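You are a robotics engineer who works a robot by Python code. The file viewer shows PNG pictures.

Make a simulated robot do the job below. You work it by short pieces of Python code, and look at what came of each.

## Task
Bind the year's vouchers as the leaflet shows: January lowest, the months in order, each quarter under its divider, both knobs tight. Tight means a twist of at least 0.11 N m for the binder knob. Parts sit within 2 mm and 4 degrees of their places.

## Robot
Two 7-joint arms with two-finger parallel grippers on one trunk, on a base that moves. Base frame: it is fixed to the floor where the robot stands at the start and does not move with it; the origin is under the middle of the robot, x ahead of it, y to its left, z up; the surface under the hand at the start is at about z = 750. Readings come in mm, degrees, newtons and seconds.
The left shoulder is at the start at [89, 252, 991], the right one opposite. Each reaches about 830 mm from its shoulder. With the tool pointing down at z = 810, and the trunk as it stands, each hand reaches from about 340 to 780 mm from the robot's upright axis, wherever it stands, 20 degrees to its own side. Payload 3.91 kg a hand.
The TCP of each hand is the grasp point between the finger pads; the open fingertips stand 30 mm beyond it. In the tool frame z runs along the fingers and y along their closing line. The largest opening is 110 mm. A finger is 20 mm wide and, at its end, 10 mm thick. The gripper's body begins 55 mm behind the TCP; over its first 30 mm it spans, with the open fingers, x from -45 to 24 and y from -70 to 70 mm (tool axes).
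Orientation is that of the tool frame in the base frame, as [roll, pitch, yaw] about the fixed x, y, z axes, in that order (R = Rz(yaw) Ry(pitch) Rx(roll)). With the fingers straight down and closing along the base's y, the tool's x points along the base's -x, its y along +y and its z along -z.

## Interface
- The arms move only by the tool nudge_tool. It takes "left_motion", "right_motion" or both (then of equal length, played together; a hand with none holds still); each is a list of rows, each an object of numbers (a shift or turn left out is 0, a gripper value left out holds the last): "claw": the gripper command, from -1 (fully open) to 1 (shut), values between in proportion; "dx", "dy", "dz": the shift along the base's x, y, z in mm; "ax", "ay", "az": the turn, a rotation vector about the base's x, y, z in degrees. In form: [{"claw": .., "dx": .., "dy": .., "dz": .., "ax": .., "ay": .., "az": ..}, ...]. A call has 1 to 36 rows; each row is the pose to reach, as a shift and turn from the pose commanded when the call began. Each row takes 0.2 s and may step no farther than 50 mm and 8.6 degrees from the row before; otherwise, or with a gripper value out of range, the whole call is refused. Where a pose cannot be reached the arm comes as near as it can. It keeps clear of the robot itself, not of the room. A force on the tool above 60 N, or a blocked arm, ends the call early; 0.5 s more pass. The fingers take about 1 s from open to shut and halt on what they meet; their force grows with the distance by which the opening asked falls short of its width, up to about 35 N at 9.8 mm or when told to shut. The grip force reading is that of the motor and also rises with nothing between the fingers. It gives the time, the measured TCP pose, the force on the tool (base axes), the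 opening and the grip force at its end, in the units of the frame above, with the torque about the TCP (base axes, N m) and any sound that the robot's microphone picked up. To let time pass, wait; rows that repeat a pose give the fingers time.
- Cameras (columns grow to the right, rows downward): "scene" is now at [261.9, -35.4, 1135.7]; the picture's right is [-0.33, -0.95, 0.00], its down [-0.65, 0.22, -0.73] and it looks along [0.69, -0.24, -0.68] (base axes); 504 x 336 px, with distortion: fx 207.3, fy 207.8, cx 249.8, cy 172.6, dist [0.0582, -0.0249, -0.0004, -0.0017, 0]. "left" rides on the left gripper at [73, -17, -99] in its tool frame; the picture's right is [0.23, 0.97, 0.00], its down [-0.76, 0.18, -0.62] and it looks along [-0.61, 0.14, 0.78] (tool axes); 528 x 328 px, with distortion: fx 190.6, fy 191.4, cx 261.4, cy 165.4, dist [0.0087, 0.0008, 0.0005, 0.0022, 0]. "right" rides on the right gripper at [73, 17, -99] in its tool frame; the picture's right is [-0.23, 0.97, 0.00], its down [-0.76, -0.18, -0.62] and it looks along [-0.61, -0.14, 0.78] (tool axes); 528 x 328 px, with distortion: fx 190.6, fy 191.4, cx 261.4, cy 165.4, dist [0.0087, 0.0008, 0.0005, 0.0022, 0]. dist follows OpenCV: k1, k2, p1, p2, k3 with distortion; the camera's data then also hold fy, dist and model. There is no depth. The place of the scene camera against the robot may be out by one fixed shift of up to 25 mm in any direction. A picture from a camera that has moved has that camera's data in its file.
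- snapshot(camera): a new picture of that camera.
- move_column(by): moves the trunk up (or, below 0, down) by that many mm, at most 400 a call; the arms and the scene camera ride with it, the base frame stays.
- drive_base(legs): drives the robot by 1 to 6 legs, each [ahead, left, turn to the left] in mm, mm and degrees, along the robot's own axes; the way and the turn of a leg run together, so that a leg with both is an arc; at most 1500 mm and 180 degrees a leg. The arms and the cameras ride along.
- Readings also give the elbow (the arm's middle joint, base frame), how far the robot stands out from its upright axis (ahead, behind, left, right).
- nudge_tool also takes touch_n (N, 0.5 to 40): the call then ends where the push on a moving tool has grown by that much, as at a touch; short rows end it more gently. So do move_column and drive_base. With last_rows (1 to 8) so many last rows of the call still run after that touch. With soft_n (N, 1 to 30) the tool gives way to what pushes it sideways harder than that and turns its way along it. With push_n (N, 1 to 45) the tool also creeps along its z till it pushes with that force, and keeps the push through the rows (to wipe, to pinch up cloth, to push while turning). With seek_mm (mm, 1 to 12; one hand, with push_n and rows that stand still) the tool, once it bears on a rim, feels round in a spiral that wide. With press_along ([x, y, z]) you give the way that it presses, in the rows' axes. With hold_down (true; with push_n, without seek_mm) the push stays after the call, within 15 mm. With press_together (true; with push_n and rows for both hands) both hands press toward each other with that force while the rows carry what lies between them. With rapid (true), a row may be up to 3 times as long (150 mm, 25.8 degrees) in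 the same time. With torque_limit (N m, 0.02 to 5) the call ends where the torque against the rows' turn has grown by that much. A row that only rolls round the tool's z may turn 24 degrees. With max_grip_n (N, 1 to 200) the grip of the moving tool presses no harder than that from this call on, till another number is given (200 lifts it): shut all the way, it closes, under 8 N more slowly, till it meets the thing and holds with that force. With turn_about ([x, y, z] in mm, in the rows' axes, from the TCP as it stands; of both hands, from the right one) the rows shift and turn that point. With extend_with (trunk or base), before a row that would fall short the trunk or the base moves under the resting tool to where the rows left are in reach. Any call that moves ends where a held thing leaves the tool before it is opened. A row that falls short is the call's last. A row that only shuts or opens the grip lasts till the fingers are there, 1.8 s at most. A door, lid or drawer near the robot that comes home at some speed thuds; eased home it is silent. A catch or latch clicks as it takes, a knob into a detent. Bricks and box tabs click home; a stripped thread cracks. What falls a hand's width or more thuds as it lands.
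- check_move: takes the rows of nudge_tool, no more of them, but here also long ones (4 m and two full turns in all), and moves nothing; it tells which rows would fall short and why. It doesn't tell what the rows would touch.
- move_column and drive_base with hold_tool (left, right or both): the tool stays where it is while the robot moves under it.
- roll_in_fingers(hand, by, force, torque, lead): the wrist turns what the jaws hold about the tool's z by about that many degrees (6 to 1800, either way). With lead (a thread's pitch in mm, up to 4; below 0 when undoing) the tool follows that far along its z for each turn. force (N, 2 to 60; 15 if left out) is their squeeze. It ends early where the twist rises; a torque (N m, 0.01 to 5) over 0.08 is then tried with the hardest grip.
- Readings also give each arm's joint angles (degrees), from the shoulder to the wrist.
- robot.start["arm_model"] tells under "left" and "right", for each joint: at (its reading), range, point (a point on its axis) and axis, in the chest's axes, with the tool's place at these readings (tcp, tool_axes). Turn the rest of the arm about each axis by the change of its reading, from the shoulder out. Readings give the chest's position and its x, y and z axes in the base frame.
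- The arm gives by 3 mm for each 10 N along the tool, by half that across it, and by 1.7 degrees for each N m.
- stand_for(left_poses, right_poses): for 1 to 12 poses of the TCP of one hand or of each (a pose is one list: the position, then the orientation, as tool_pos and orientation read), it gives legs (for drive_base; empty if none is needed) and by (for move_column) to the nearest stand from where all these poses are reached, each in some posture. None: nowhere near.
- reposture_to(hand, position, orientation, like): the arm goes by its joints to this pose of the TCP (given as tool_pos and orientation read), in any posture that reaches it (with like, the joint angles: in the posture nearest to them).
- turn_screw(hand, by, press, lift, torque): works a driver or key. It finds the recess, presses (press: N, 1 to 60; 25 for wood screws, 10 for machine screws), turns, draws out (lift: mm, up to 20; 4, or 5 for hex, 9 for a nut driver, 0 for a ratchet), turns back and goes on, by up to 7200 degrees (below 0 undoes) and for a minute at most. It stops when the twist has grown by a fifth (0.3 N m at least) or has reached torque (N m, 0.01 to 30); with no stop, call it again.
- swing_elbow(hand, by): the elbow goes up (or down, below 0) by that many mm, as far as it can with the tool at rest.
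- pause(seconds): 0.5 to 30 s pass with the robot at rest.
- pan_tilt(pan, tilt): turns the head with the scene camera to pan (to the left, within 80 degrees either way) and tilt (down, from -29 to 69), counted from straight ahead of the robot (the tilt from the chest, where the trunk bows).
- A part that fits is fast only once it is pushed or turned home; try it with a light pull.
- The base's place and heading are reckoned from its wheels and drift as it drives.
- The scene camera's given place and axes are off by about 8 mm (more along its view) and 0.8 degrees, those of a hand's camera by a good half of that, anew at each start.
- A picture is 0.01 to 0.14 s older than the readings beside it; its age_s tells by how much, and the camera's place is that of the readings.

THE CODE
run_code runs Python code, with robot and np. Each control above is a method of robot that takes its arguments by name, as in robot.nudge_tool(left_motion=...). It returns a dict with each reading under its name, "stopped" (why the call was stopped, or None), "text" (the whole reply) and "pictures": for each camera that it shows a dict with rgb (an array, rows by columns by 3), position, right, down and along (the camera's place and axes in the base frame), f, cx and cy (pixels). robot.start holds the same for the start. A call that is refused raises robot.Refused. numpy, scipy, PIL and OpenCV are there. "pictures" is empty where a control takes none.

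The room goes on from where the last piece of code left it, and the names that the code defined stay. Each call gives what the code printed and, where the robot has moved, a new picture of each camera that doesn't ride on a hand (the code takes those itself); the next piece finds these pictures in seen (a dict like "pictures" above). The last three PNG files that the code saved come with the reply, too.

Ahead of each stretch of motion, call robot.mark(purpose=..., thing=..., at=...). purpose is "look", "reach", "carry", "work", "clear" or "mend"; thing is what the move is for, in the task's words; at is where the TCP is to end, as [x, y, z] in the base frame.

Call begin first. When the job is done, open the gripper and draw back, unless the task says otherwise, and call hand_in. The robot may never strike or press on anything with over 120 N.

Request:
begin()

```text
The code runs in /workdir/runs/start0.
time: 0.0
left_tool_pos: [455.9, 124.1, 1106.6]
left_orientation: [-180.0, 0.0, 180.0]
left_contact_force: [-0.5, -0.2, 0.5]
left_moment: [-0.01, -0.02, 0.0]
left_grip_width: 109.9
left_grasp_force: 0.1
left_joint angles: [156.4, 27.0, -76.2, 90.4, -60.1, 115.2, -106.4]
left_elbow: [353.5, 376.2, 1151.4]
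right_tool_pos: [373.0, -218.0, 1066.5]
right_orientation: [-180.0, 0.1, -179.9]
right_contact_force: [-0.1, 0.0, 0.1]
right_moment: [0.0, 0.0, 0.01]
right_grip_width: 110.0
right_grasp_force: 0.1
right_joint angles: [152.9, 48.1, -69.8, 116.2, -53.1, 115.2, -100.0]
right_elbow: [301.5, -480.6, 1110.5]
trunk travel left (down, up): [-250.0, 264.0]
robot x, y, heading: [0.2, 3.8, -0.3]
stands out: [501.0, 321.0, 450.0, 553.0]
chest position: [73.0, -0.6, 1003.7]
chest axes: [[0.8068, 0.0, -0.5908], [0.0, 1.0, 0.0], [0.5908, 0.0, 0.8068]]
head pan, tilt: [-19.0, 43.2]
at 0 s; pictures: scene
```

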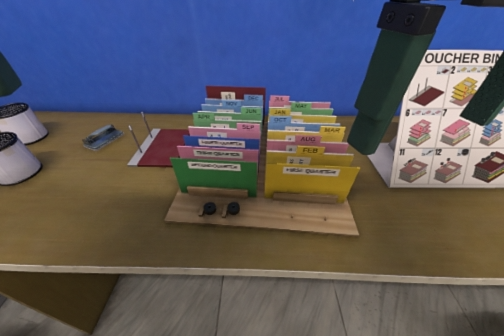

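```python
from PIL import Image
import cv2, json
print(robot.start.keys())
def save(p, name, scale=3, crop=None):
    im = p['rgb']
    if crop: im = im[crop[1]:crop[3], crop[0]:crop[2]]
    im = cv2.resize(im, None, fx=scale, fy=scale, interpolation=cv2.INTER_CUBIC)
    Image.fromarray(im).save(name)
P={}
for c in ['scene','left','right']:
    r = robot.snapshot(camera=c)
    P[c]=r['pictures'][c]
    print(c, {k:v for k,v in P[c].items() if k!='rgb'})
    save(P[c], c+'.png')
print(r['text'])
print(robot.start['arm_model'])
```

```text
dict_keys(['stopped', 'text', 'time', 'left_tool_pos', 'left_orientation', 'left_contact_force', 'left_moment', 'left_grip_width', 'left_grasp_force', 'left_joint angles', 'left_elbow', 'right_tool_pos', 'right_orientation', 'right_contact_force', 'right_moment', 'right_grip_width', 'right_grasp_force', 'right_joint angles', 'right_elbow', 'trunk travel left (down, up)', 'robot x, y, heading', 'stands out', 'chest position', 'chest axes', 'head pan, tilt', 'pictures', 'arm_model'])
scene {'position': array([ 261.9,  -35.4, 1135.7]), 'right': array([-0.3255, -0.9455,  0.    ]), 'down': array([-0.6471,  0.2228, -0.7291]), 'along': array([ 0.6894, -0.2373, -0.6844]), 'f': 207.3, 'cx': 249.8, 'cy': 172.6, 'fy': 207.8, 'dist': array([ 0.0582, -0.0249, -0.0004, -0.0017,  0.    ]), 'model': 'radial', 'age_s': 0.088}
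left {'position': array([ 381.7,  107. , 1206.8]), 'right': array([-0.2275,  0.9737,  0.    ]), 'down': array([0.7605, 0.1776, 0.6246]), 'along': array([ 0.6081,  0.1422, -0.7809]), 'f': 190.6, 'cx': 261.4, 'cy': 165.4, 'fy': 191.4, 'dist': array([0.0087, 0.0008, 0.0005, 0.0022, 0.    ]), 'model': 'radial', 'age_s': 0.109}
right {'position': array([ 297.8, -201.3, 1165.9]), 'right': array([2.270e-01, 9.739e-01, 8.000e-04]), 'down': array([ 0.7618, -0.178 ,  0.6228]), 'along': array([ 0.6067, -0.1407, -0.7824]), 'f': 190.6, 'cx': 261.4, 'cy': 165.4, 'fy': 191.4, 'dist': array([0.0087, 0.0008, 0.0005, 0.0022, 0.    ]), 'model': 'radial', 'age_s': 0.089}
taken
{'left': {'at': [156.39, 27.01, -76.16, 90.37, -60.12, 115.16, -106.4], 'range': [[-66.0, 170.0], [-23.0, 147.0], [-147.0, 147.0], [2.0, 144.0], [-164.0, 164.0], [-115.0, 115.0], [-172.0, 172.0]], 'point': [[20.0, 182.0, 0.0], [20.0, 252.0, 0.0], [55.6, 297.3, 81.5], [137.5, 377.2, 286.7], [143.7, 305.3, 359.9], [134.4, 124.0, 463.2], [166.8, 124.0, 418.8]], 'axis': [[0.0, -1.0, 0.0], [-0.9163, 0.0, 0.4005], [-0.3568, -0.4541, -0.8164], [0.9332, -0.2132, -0.2893], [0.045, 0.868, -0.4946], [0.774, 0.2827, 0.5665], [-0.5908, 0.0005, 0.8068]], 'slides': [False, False, False, False, False, False, False], 'tcp': [246.6, 123.9, 309.9], 'tool_axes': [[-0.8068, -0.0004, -0.5908], [-0.0001, 1.0, -0.0006], [0.5908, -0.0005, -0.8068]]}, 'right': {'at': [152.88, 48.07, -69.79, 116.25, -53.05, 115.16, -99.95], 'range': [[-66.0, 170.0], [-23.0, 147.0], [-147.0, 147.0], [2.0, 144.0], [-164.0, 164.0], [-115.0, 115.0], [-172.0, 172.0]], 'point': [[20.0, -182.0, 0.0], [20.0, -252.0, 0.0], [50.4, -326.3, 59.4], [121.7, -480.8, 221.3], [117.7, -404.8, 290.5], [91.6, -218.6, 381.4], [124.1, -218.6, 337.1]], 'axis': [[0.0, -1.0, 0.0], [0.8901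, 0.0, -0.4558], [0.3046, -0.7439, 0.5948], [-0.9524, -0.2308, 0.199], [-0.125, 0.8914, 0.4355], [-0.7946, 0.1729, -0.582], [0.5909, 0.0001, -0.8068]], 'slides': [False, False, False, False, False, False, False], 'tcp': [203.9, -218.6, 228.2], 'tool_axes': [[-0.8068, 0.0, -0.5909], [0.0, 1.0, 0.0], [0.5909, 0.0001, -0.8068]]}}
at 0 s; pictures: scene.png, left.png, right.png
```

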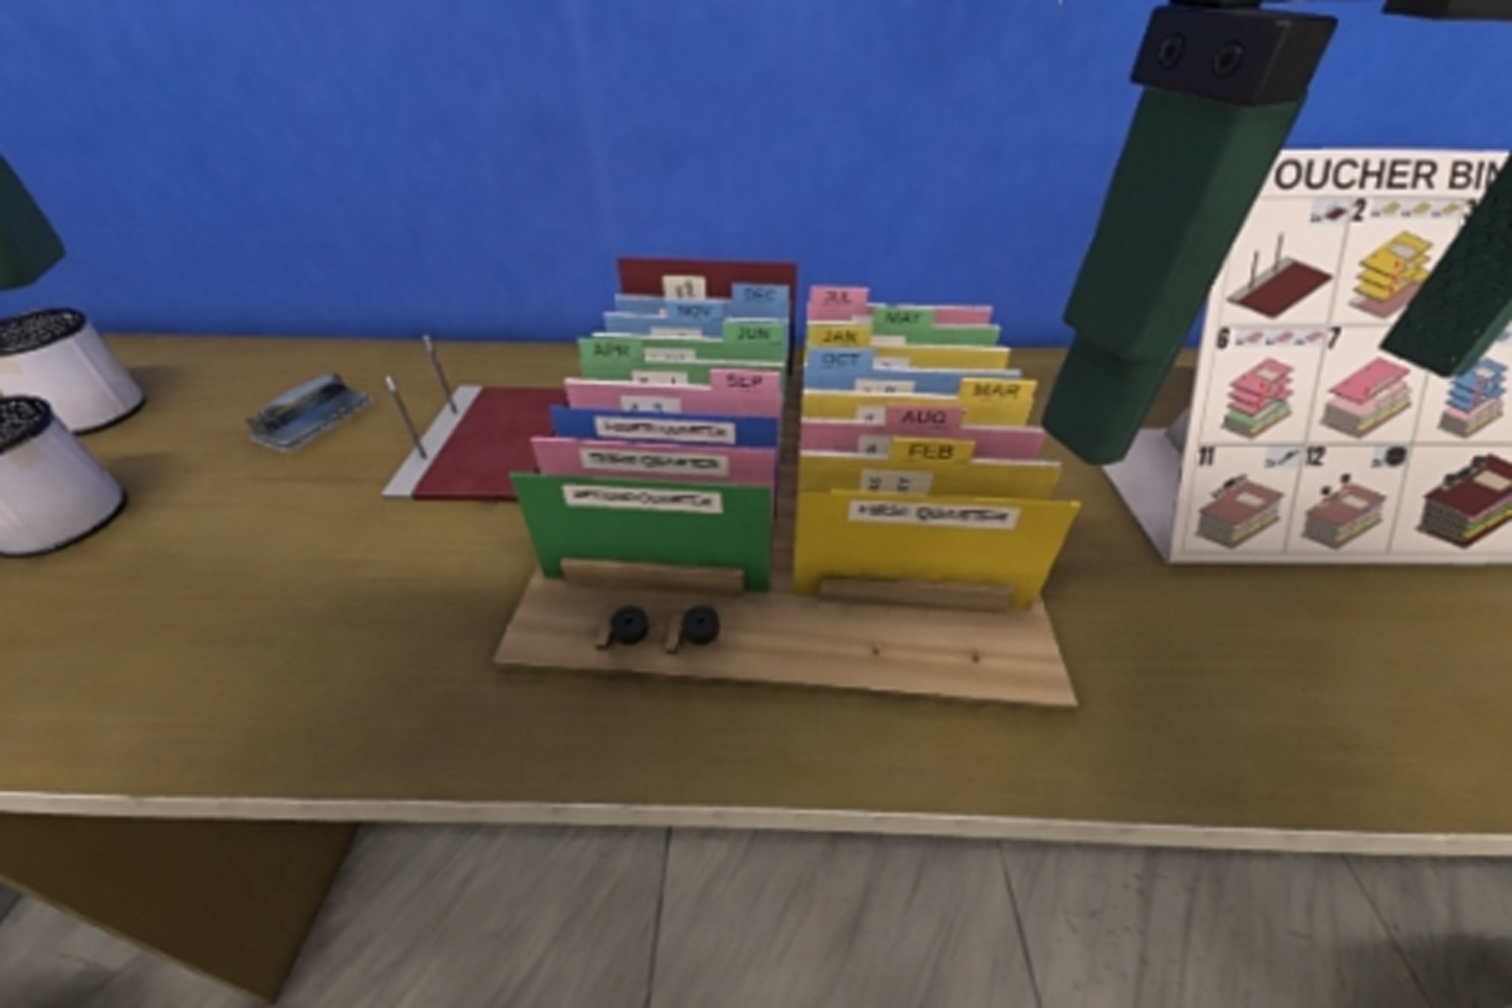

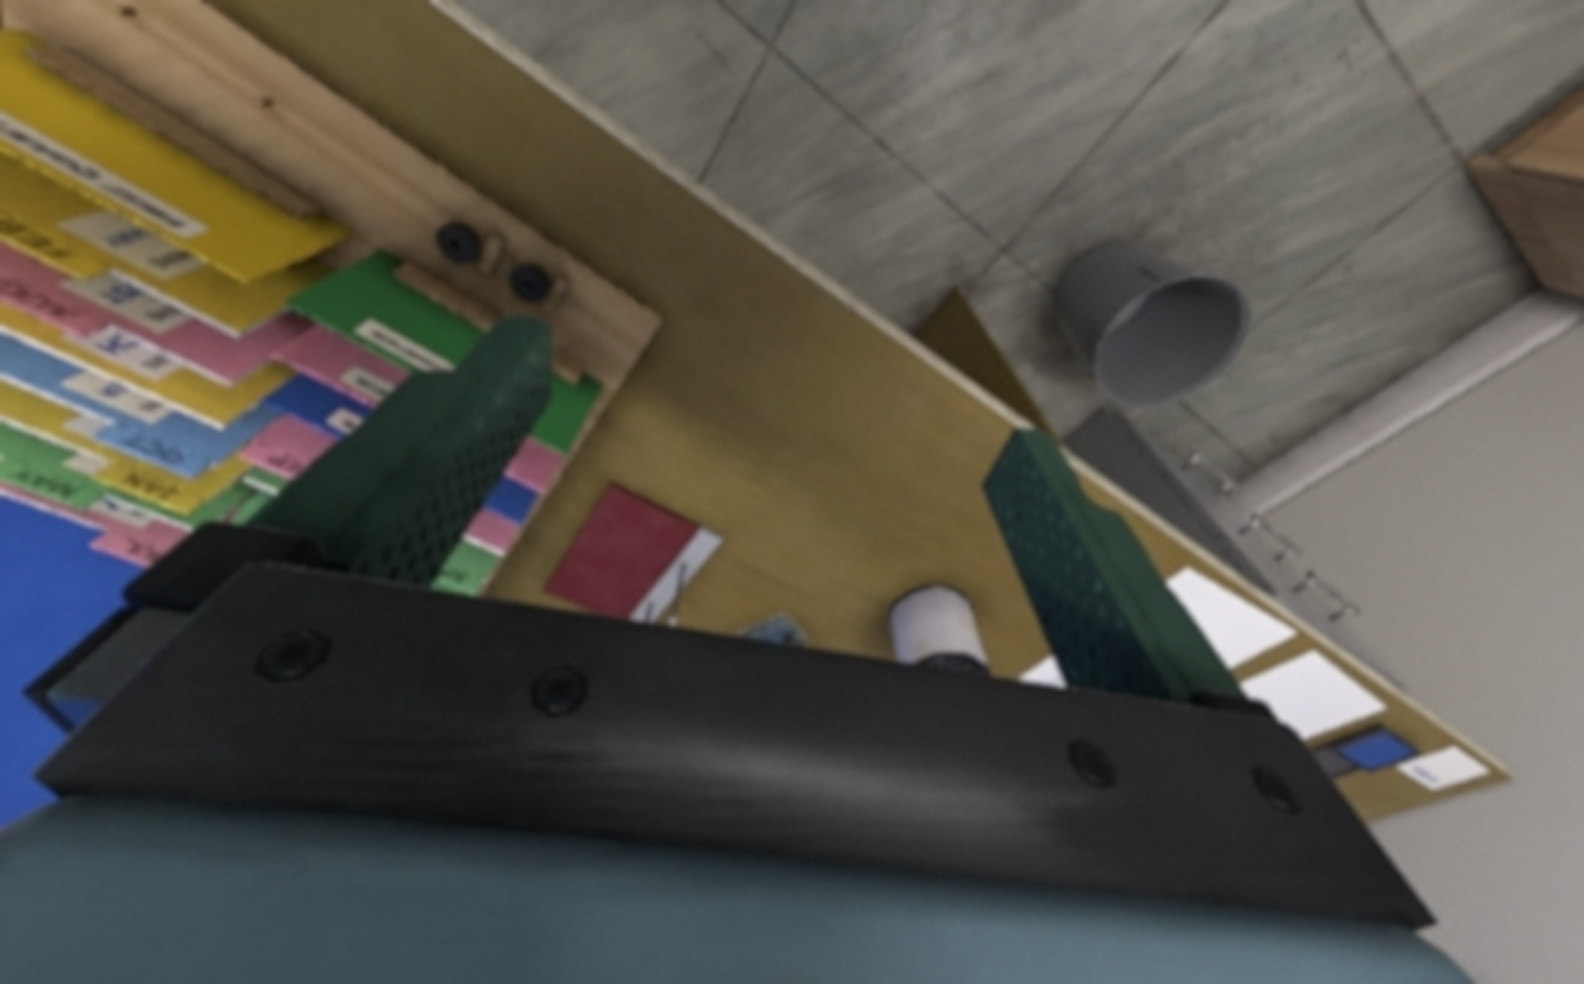

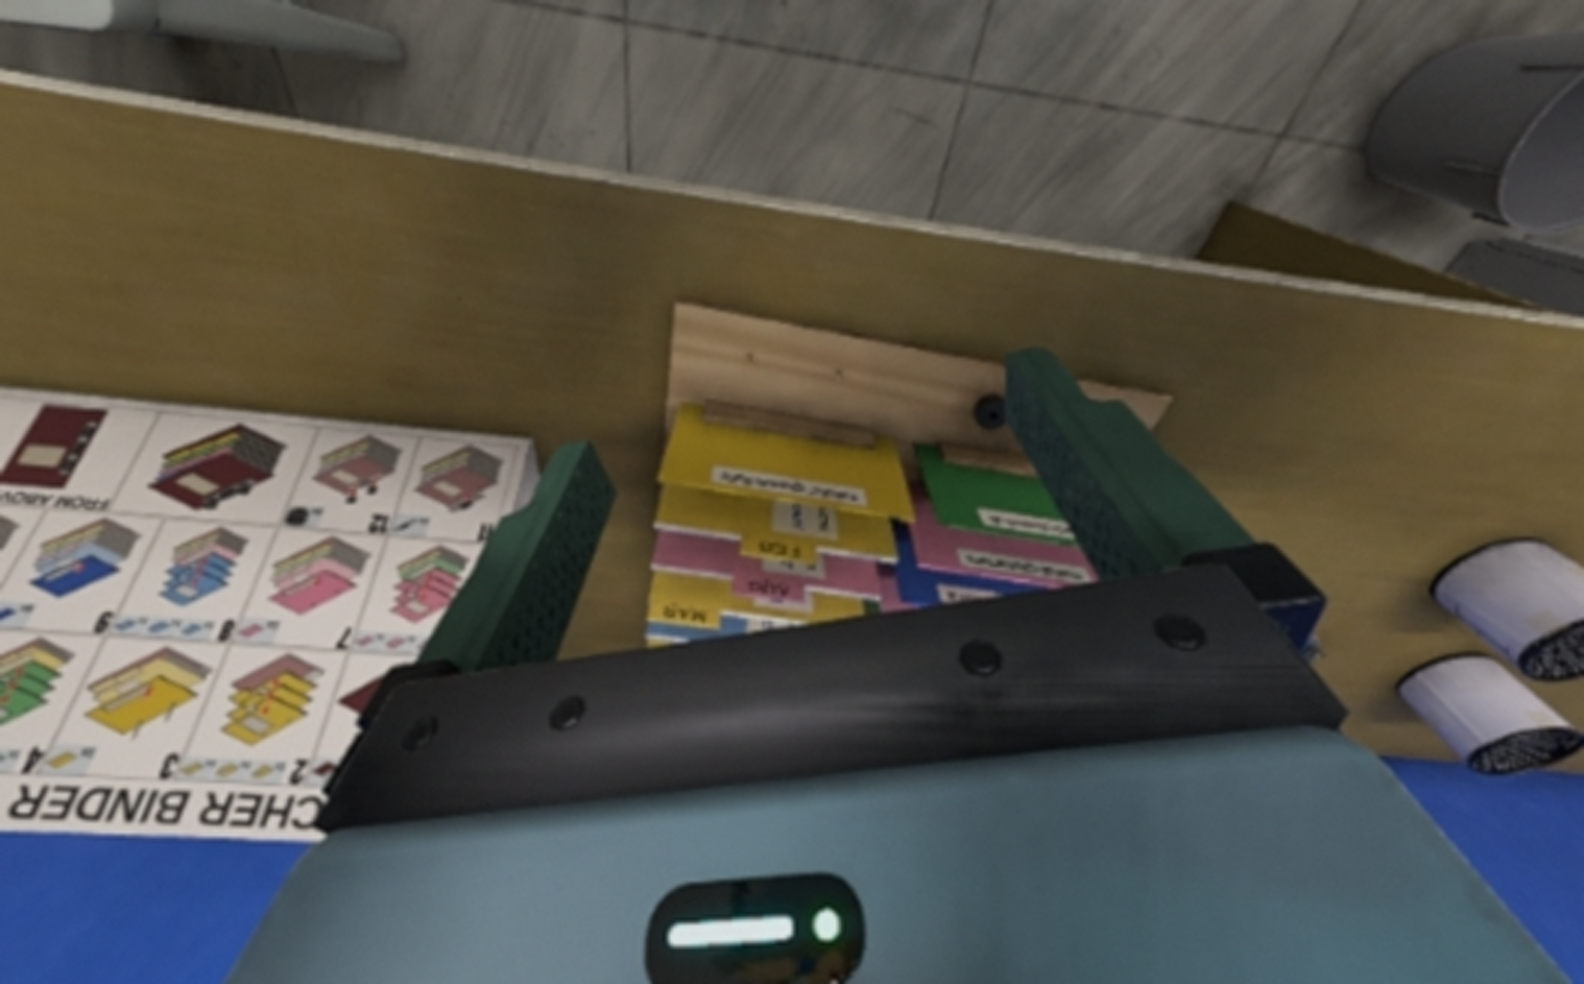

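```python
im=P['right']['rgb'][120:290,0:190][::-1,::-1]
Image.fromarray(cv2.resize(im,None,fx=7,fy=7,interpolation=cv2.INTER_CUBIC)).save('a.png')
save(P['scene'],'b.png',8,(370,40,504,200))
save(P['scene'],'c.png',6,(110,75,370,245))
```

```text
at 0 s; pictures: a.png, b.png, c.png
```

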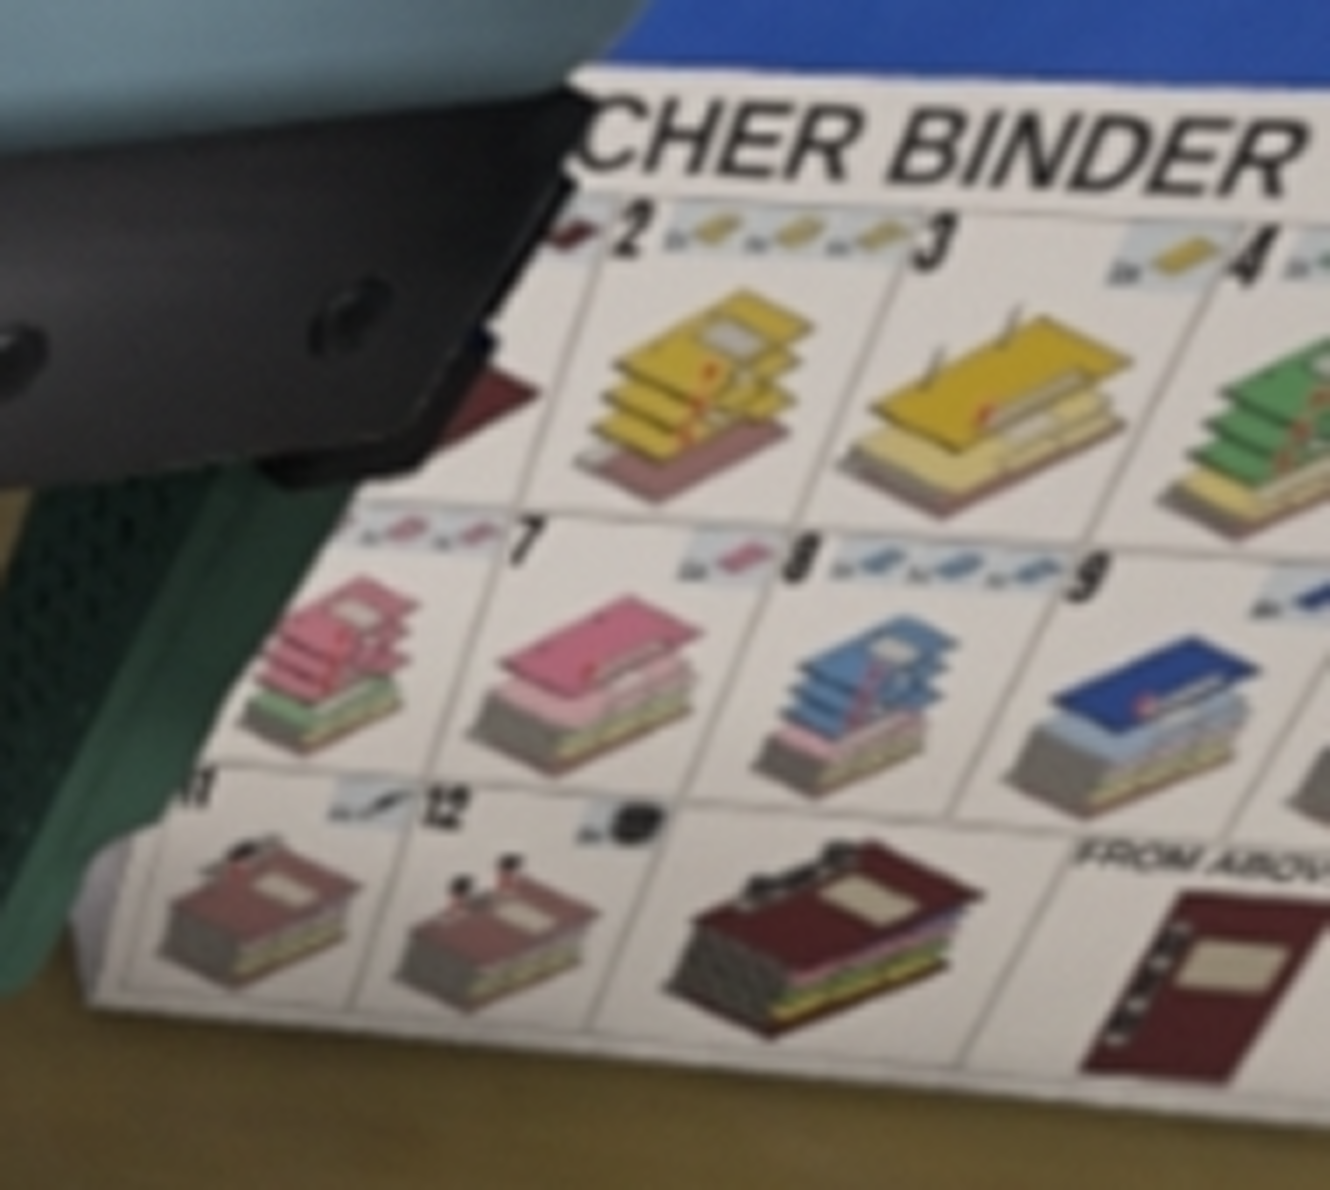

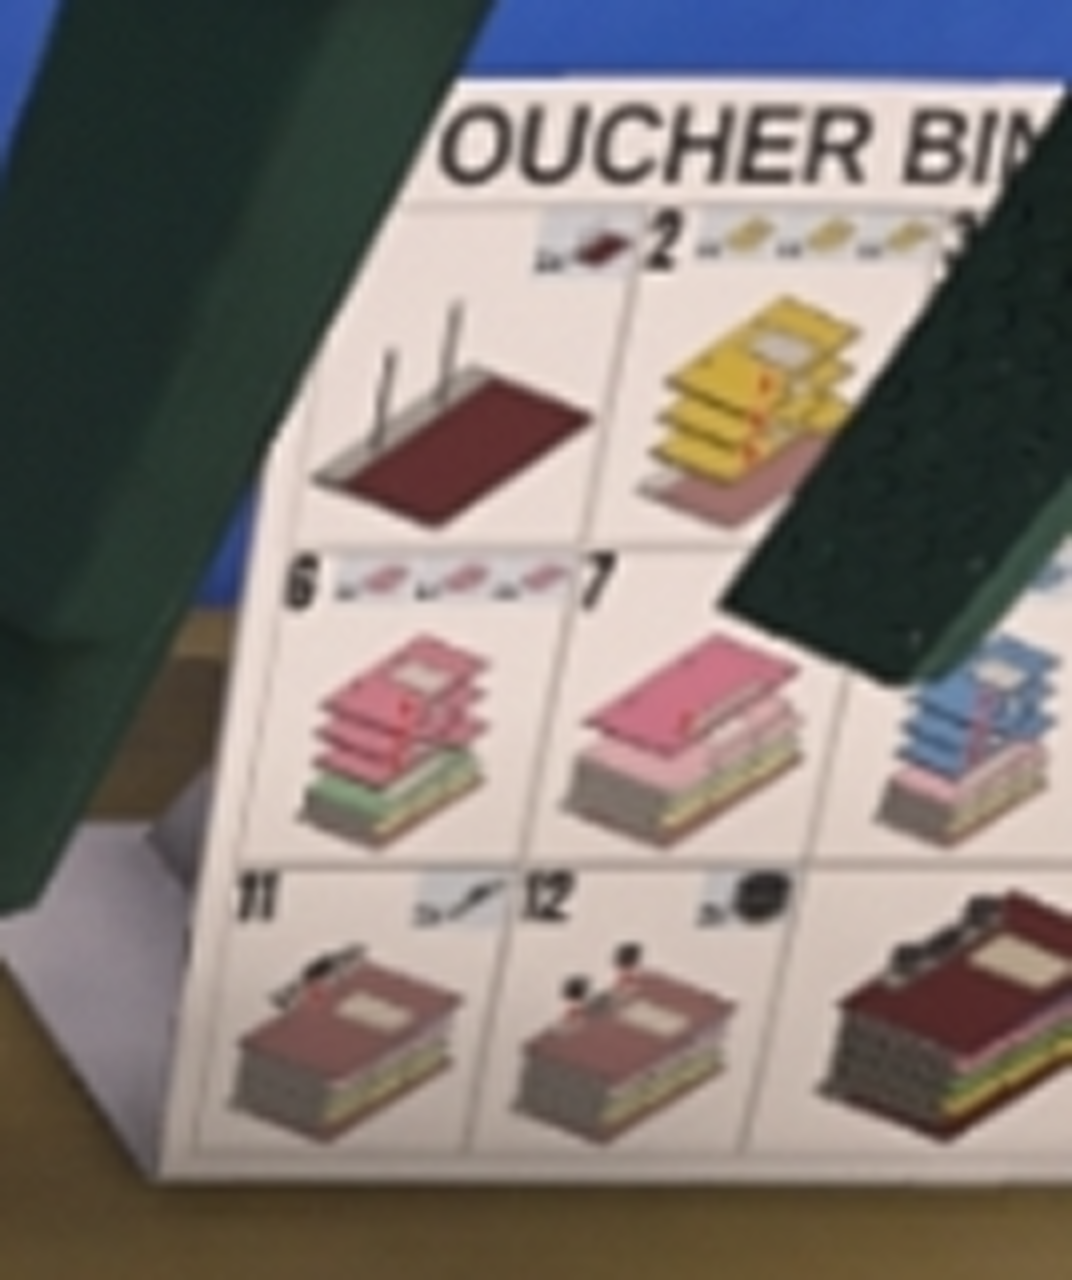

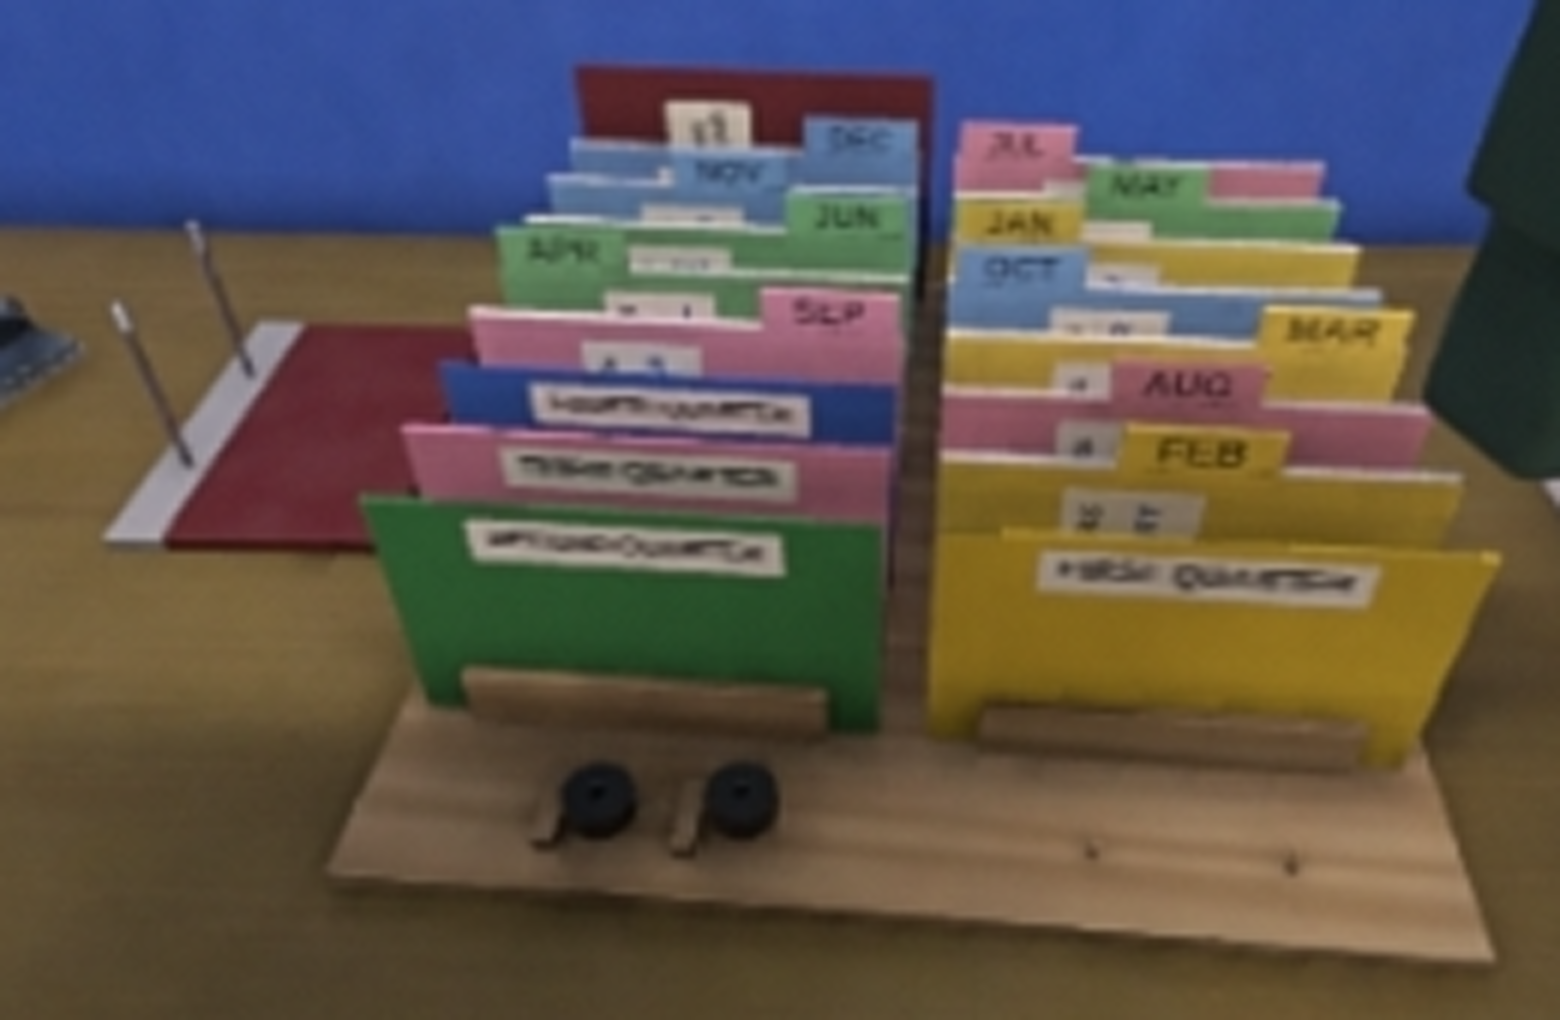

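```python
from scipy.spatial.transform import Rotation as Rot
np.set_printoptions(precision=2, suppress=True, linewidth=160)
def Kof(p): return np.array([[p['f'],0,p['cx']],[0,p['fy'],p['cy']],[0,0,1.]])
def Rcam(p):
    M=np.array([p['right'],p['down'],p['along']]).T
    u,s,vt=np.linalg.svd(M); return u@vt
def ray(p,u,v):
    xy=cv2.undistortPoints(np.array([[[u,v]]],float),Kof(p),np.array(p['dist'],float))[0,0]
    d=Rcam(p)@np.array([xy[0],xy[1],1.]); return np.array(p['position'],float), d/np.linalg.norm(d)
def hit(p,u,v,z):
    o,d=ray(p,u,v); return o+d*(z-o[2])/d[2]
def proj(p,X):
    X=np.atleast_2d(np.array(X,float)); c=(X-p['position'])@Rcam(p)
    uv,_=cv2.projectPoints(c,np.zeros(3),np.zeros(3),Kof(p),np.array(p['dist'],float)); return uv[:,0]
def tri(obs):
    A=np.zeros((3,3));b=np.zeros(3);rs=[]
    for p,u,v in obs:
        o,d=ray(p,u,v);M=np.eye(3)-np.outer(d,d);A+=M;b+=M@o;rs.append((o,M))
    X=np.linalg.solve(A,b); return X,[round(float(np.linalg.norm(M@(X-o))),1) for o,M in rs]
s=P['scene'];l=P['left'];r_=P['right']
f=lambda u,v:((u+0.5)/3-0.5,(v+0.5)/3-0.5)
print('rack FL',tri([(s,*f(496,660)),(l,*f(660,318)),(r_,*f(1172,397))]))
print('rack FR',tri([(s,*f(1077,704)),(r_,*f(677,303))]))
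print('knob R',tri([(s,*f(702,621)),(l,*f(457,243)),(r_,*f(991,412))]))
print('knob L',tri([(s,*f(629,621)),(l,*f(531,283))]))
print('pin',tri([(s,*f(876,650)),(l,*f(267,102)),(r_,*f(838,373))]))
print('pin',tri([(s,*f(975,657)),(l,*f(129,11)),(r_,*f(750,357))]))
print('base corner',tri([(s,*f(384,494)),(l,*f(721,540))]))
print('Q1 TL',tri([(s,*f(796,492)),(l,*f(245,282)),(r_,*f(913,521))]))
print('Q1 TR',tri([(s,*f(1080,501)),(r_,*f(658,480))]))
print('Q2 TR',tri([(s,*f(770,487)),(l,*f(289,300))]))
for n,(u,v) in dict(edgeL=(0,793),edgeR=(1511,835),base1=(384,494),base2=(460,386),post1=(424,458),post2=(456,414),st1=(250,430),st2=(285,452),st3=(371,400),st4=(335,375),leafL=(1170,562),wall1=(150,335),wall2=(1050,348)).items():
    print(n,hit(s,*f(u,v),750))
save(P['scene'],'a.png',12,(70,100,180,175))
save(P['left'],'b.png',10,(170,150,280,225))
```

```text
rack FL (array([578.92,  50.18, 751.28]), [8.9, 2.5, 9.0])
rack FR (array([ 409.81, -308.65,  765.94]), [10.8, 10.8])
knob R (array([548.6 , -95.93, 770.02]), [7.9, 1.8, 8.1])
knob L (array([564.7 , -45.91, 764.13]), [3.8, 3.8])
pin (array([ 490.25, -207.34,  762.75]), [9.4, 1.0, 9.9])
pin (array([ 460.78, -268.6 ,  765.95]), [9.4, 1.0, 10.2])
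base corner (array([807.66, 140.23, 745.69]), [7.2, 7.2])
Q1 TL (array([ 563.34, -173.64,  863.44]), [9.1, 3.3, 7.3])
Q1 TR (array([ 483.02, -329.34,  874.11]), [7.6, 7.6])
Q2 TR (array([ 570.94, -157.51,  857.56]), [2.6, 2.6])
edgeL [569.24 336.12 750.  ]
edgeR [ 253.8  -499.75  750.  ]
base1 [792.62 141.17 750.  ]
base2 [969.37  73.87 750.  ]
post1 [839.03 108.55 750.  ]
post2 [910.85  78.62 750.  ]
st1 [944.42 275.14 750.  ]
st2 [891.86 235.78 750.  ]
st3 [968.23 165.34 750.  ]
st4 [1037.97  207.97  750.  ]
leafL [ 487.51 -481.5   750.  ]
wall1 [1212.51  432.51  750.  ]
wall2 [ 823.2  -626.71  750.  ]
at 0 s; pictures: a.png, b.png
```

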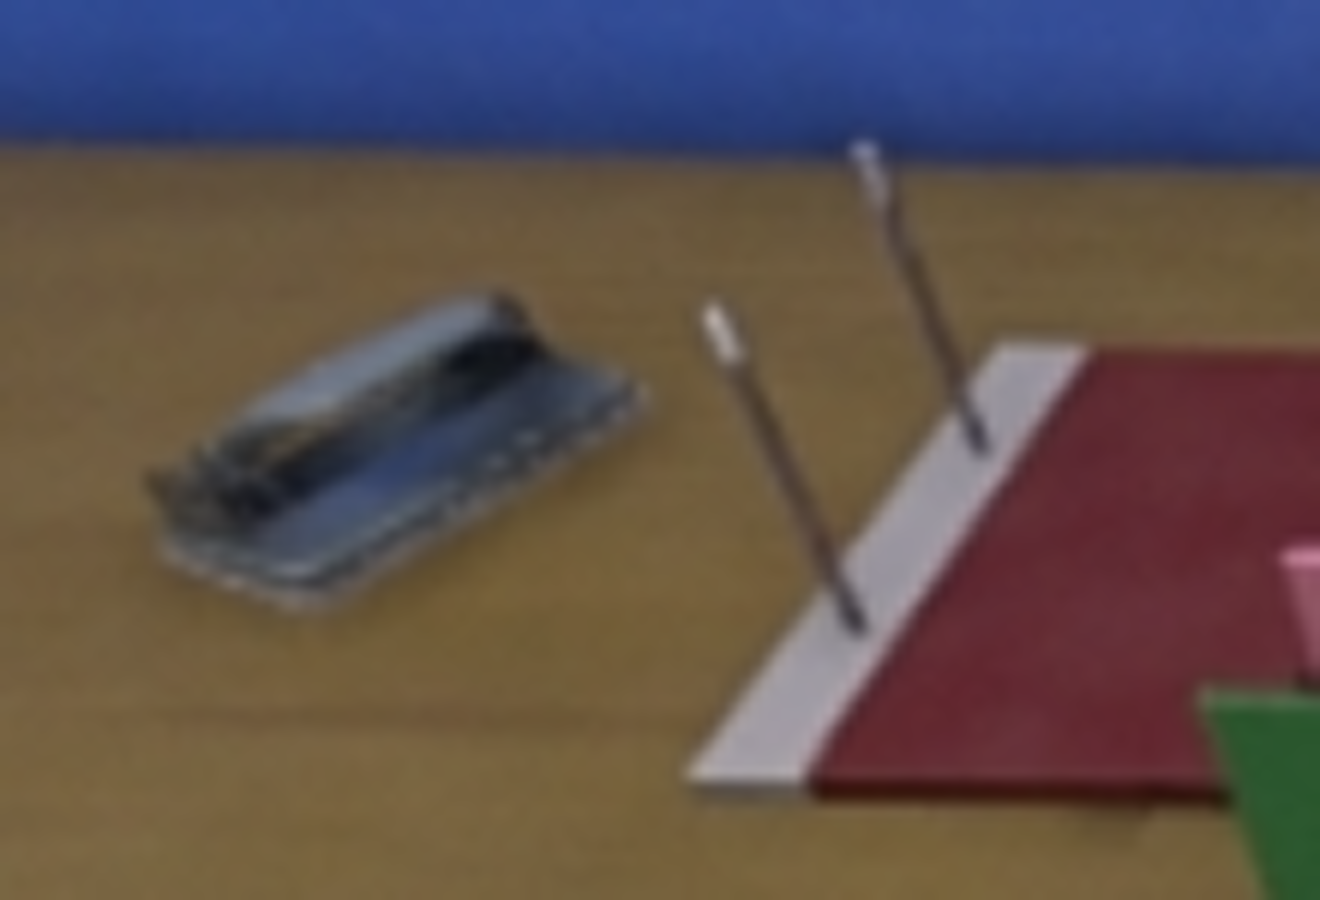

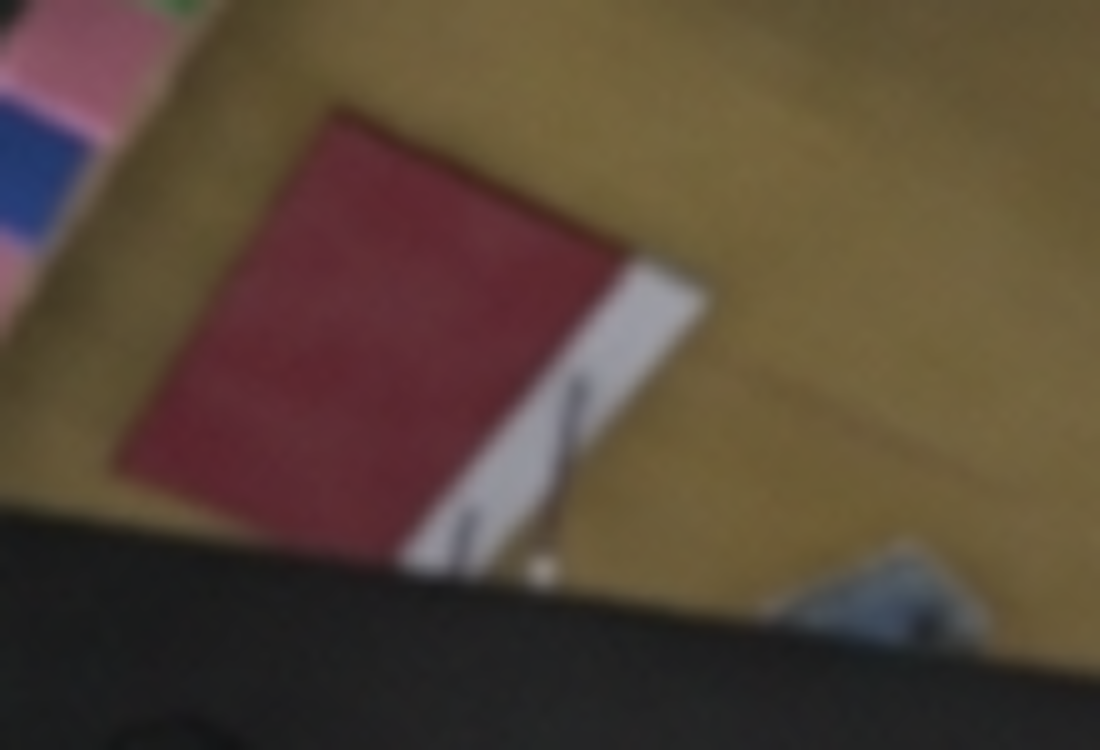

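```python
robot.mark(purpose="look", thing="clamp bar and leaflet", at=[456,124,1107])
r=robot.pan_tilt(pan=-52,tilt=36)
P['sR']=robot.snapshot(camera='scene')['pictures']['scene']; save(P['sR'],'a.png')
r=robot.pan_tilt(pan=20,tilt=38)
P['sL']=robot.snapshot(camera='scene')['pictures']['scene']; save(P['sL'],'b.png')
print(r['text'])
```

```text
time: 3.2
left_tool_pos: [455.9, 124.1, 1106.6]
left_orientation: [-180.0, 0.0, 180.0]
left_contact_force: [0.2, 0.4, 0.1]
left_moment: [-0.02, -0.06, 0.0]
left_grip_width: 109.9
left_grasp_force: 0.1
left_joint angles: [156.4, 27.0, -76.2, 90.4, -60.1, 115.2, -106.4]
left_elbow: [353.5, 376.2, 1151.4]
right_tool_pos: [373.0, -218.0, 1066.5]
right_orientation: [-180.0, 0.1, -179.9]
right_contact_force: [0.3, 0.1, 0.2]
right_moment: [-0.01, 0.02, -0.03]
right_grip_width: 110.0
right_grasp_force: 0.1
right_joint angles: [152.9, 48.1, -69.8, 116.2, -53.0, 115.2, -100.0]
right_elbow: [301.5, -480.6, 1110.5]
trunk travel left (down, up): [-250.0, 264.0]
robot x, y, heading: [0.2, 3.8, -0.3]
stands out: [501.0, 321.0, 450.0, 553.0]
chest position: [73.0, -0.6, 1003.7]
chest axes: [[0.8068, 0.0, -0.5908], [0.0, 1.0, 0.0], [0.5908, 0.0, 0.8068]]
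head pan, tilt: [19.9, 38.0]
at 3 s; pictures: scene, a.png, b.png
```

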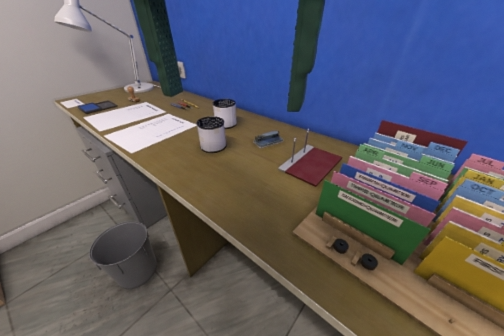

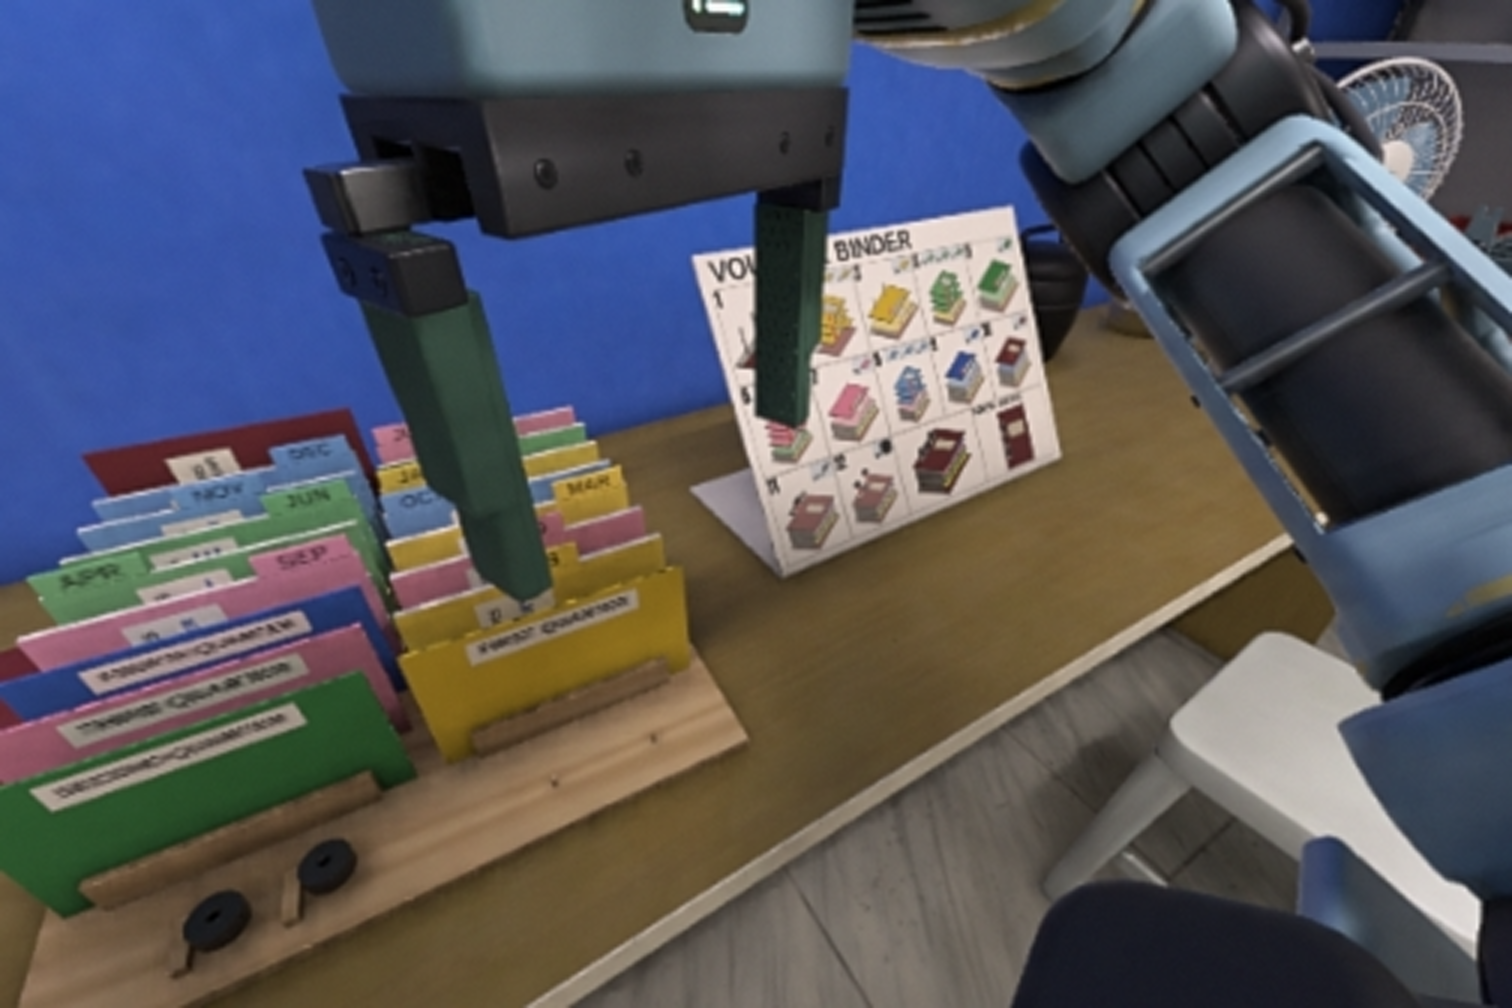

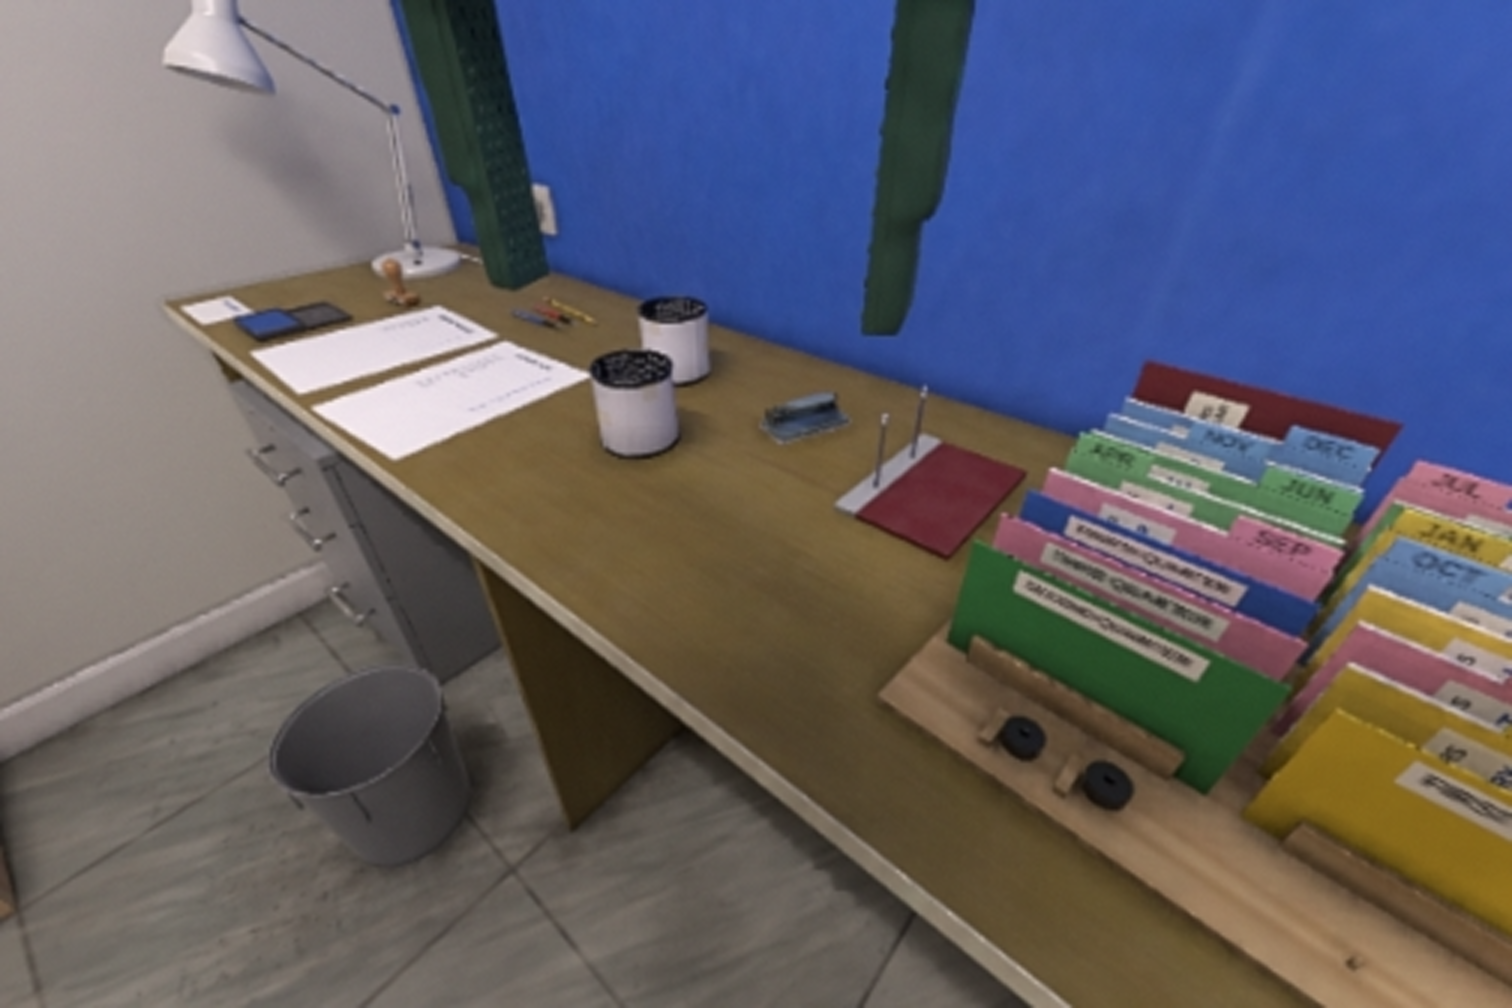

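```python
th=np.radians(-20.7); U=np.array([np.cos(th),np.sin(th),0]); V=np.array([-np.sin(th),np.cos(th),0])
def uv(X): return np.array([X@U,X@V,X[2]])
sL=P['sL'];sR=P['sR']
print('panel foot',uv(hit(s,*f(274,1000),0)),uv(hit(sL,*f(574,828),0)))
print('bin',uv(hit(sL,*f(400,850),0)))
print('stool foot',uv(hit(sR,*f(1055,893),0)), uv(hit(r_,*f(400,45),0)))
for z in (0,200,300,450,700): print('dark',z,hit(sR,*f(1090,885),z),hit(sR,*f(1015,1000),z),hit(sR,*f(1300,930),z))
for n,(u,v) in dict(e1=(165,303),e2=(470,540),e3=(1035,1005),bFL=(836,505),bFR=(947,557),bBR=(1026,471),bBL=(925,434),p1=(876,487),p2=(914,458),can1=(640,440),can2=(680,375),punch=(805,425),rackFL=(880,697)).items():
    print(n,uv(hit(sL,*f(u,v),750)))
for n,(b,t) in dict(p1=((876,487),(885,413)),p2=((914,458),(924,387))).items():
    B=hit(sL,*f(*b),753); o,d=ray(sL,*f(*t)); k=((B-o)[:2]@d[:2])/(d[:2]@d[:2]); print(n,uv(B),uv(o+k*d))
save(sR,'a.png',12,(40,245,150,335))
save(sR,'b.png',9,(240,70,370,200))
save(sL,'c.png',12,(240,115,350,195))
```

```text
panel foot [439.47 747.48   0.  ] [451.93 736.12   0.  ]
bin [235.23 937.93   0.  ]
stool foot [ 407.6  -708.89    0.  ] [ 440.2  -691.83    0.  ]
dark 0 [  87.86 -857.72    0.  ] [ 133.36 -616.04    0.  ] [-196.77 -996.31    0.  ]
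dark 200 [ 112.7  -724.46  200.  ] [ 150.29 -524.81  200.  ] [-122.42 -838.94  200.  ]
dark 300 [ 125.13 -657.83  300.  ] [ 158.76 -479.2   300.  ] [ -85.24 -760.26  300.  ]
dark 450 [ 143.76 -557.88  450.  ] [ 171.46 -410.79  450.  ] [ -29.47 -642.23  450.  ]
dark 700 [ 174.82 -391.31  700.  ] [ 192.62 -296.76  700.  ] [  63.47 -445.52  700.  ]
e1 [ 419.79 1628.66  750.  ]
e2 [416.12 646.53 750.  ]
e3 [409.74  88.1  750.  ]
bFL [697.46 406.52 750.  ]
bFR [697.47 279.17 750.  ]
bBR [890.41 279.7  750.  ]
bBL [891.45 406.3  750.  ]
p1 [753.58 391.86 750.  ]
p2 [833.39 389.35 750.  ]
can1 [651.05 665.06 750.  ]
can2 [811.3  758.91 750.  ]
punch [813.01 533.48 750.  ]
rackFL [518.6  244.38 750.  ]
p1 [749.65 389.88 753.  ] [748.6  391.95 843.1 ]
p2 [828.86 387.39 753.  ] [827.29 390.97 842.16]
at 3 s; pictures: a.png, b.png, c.png
```

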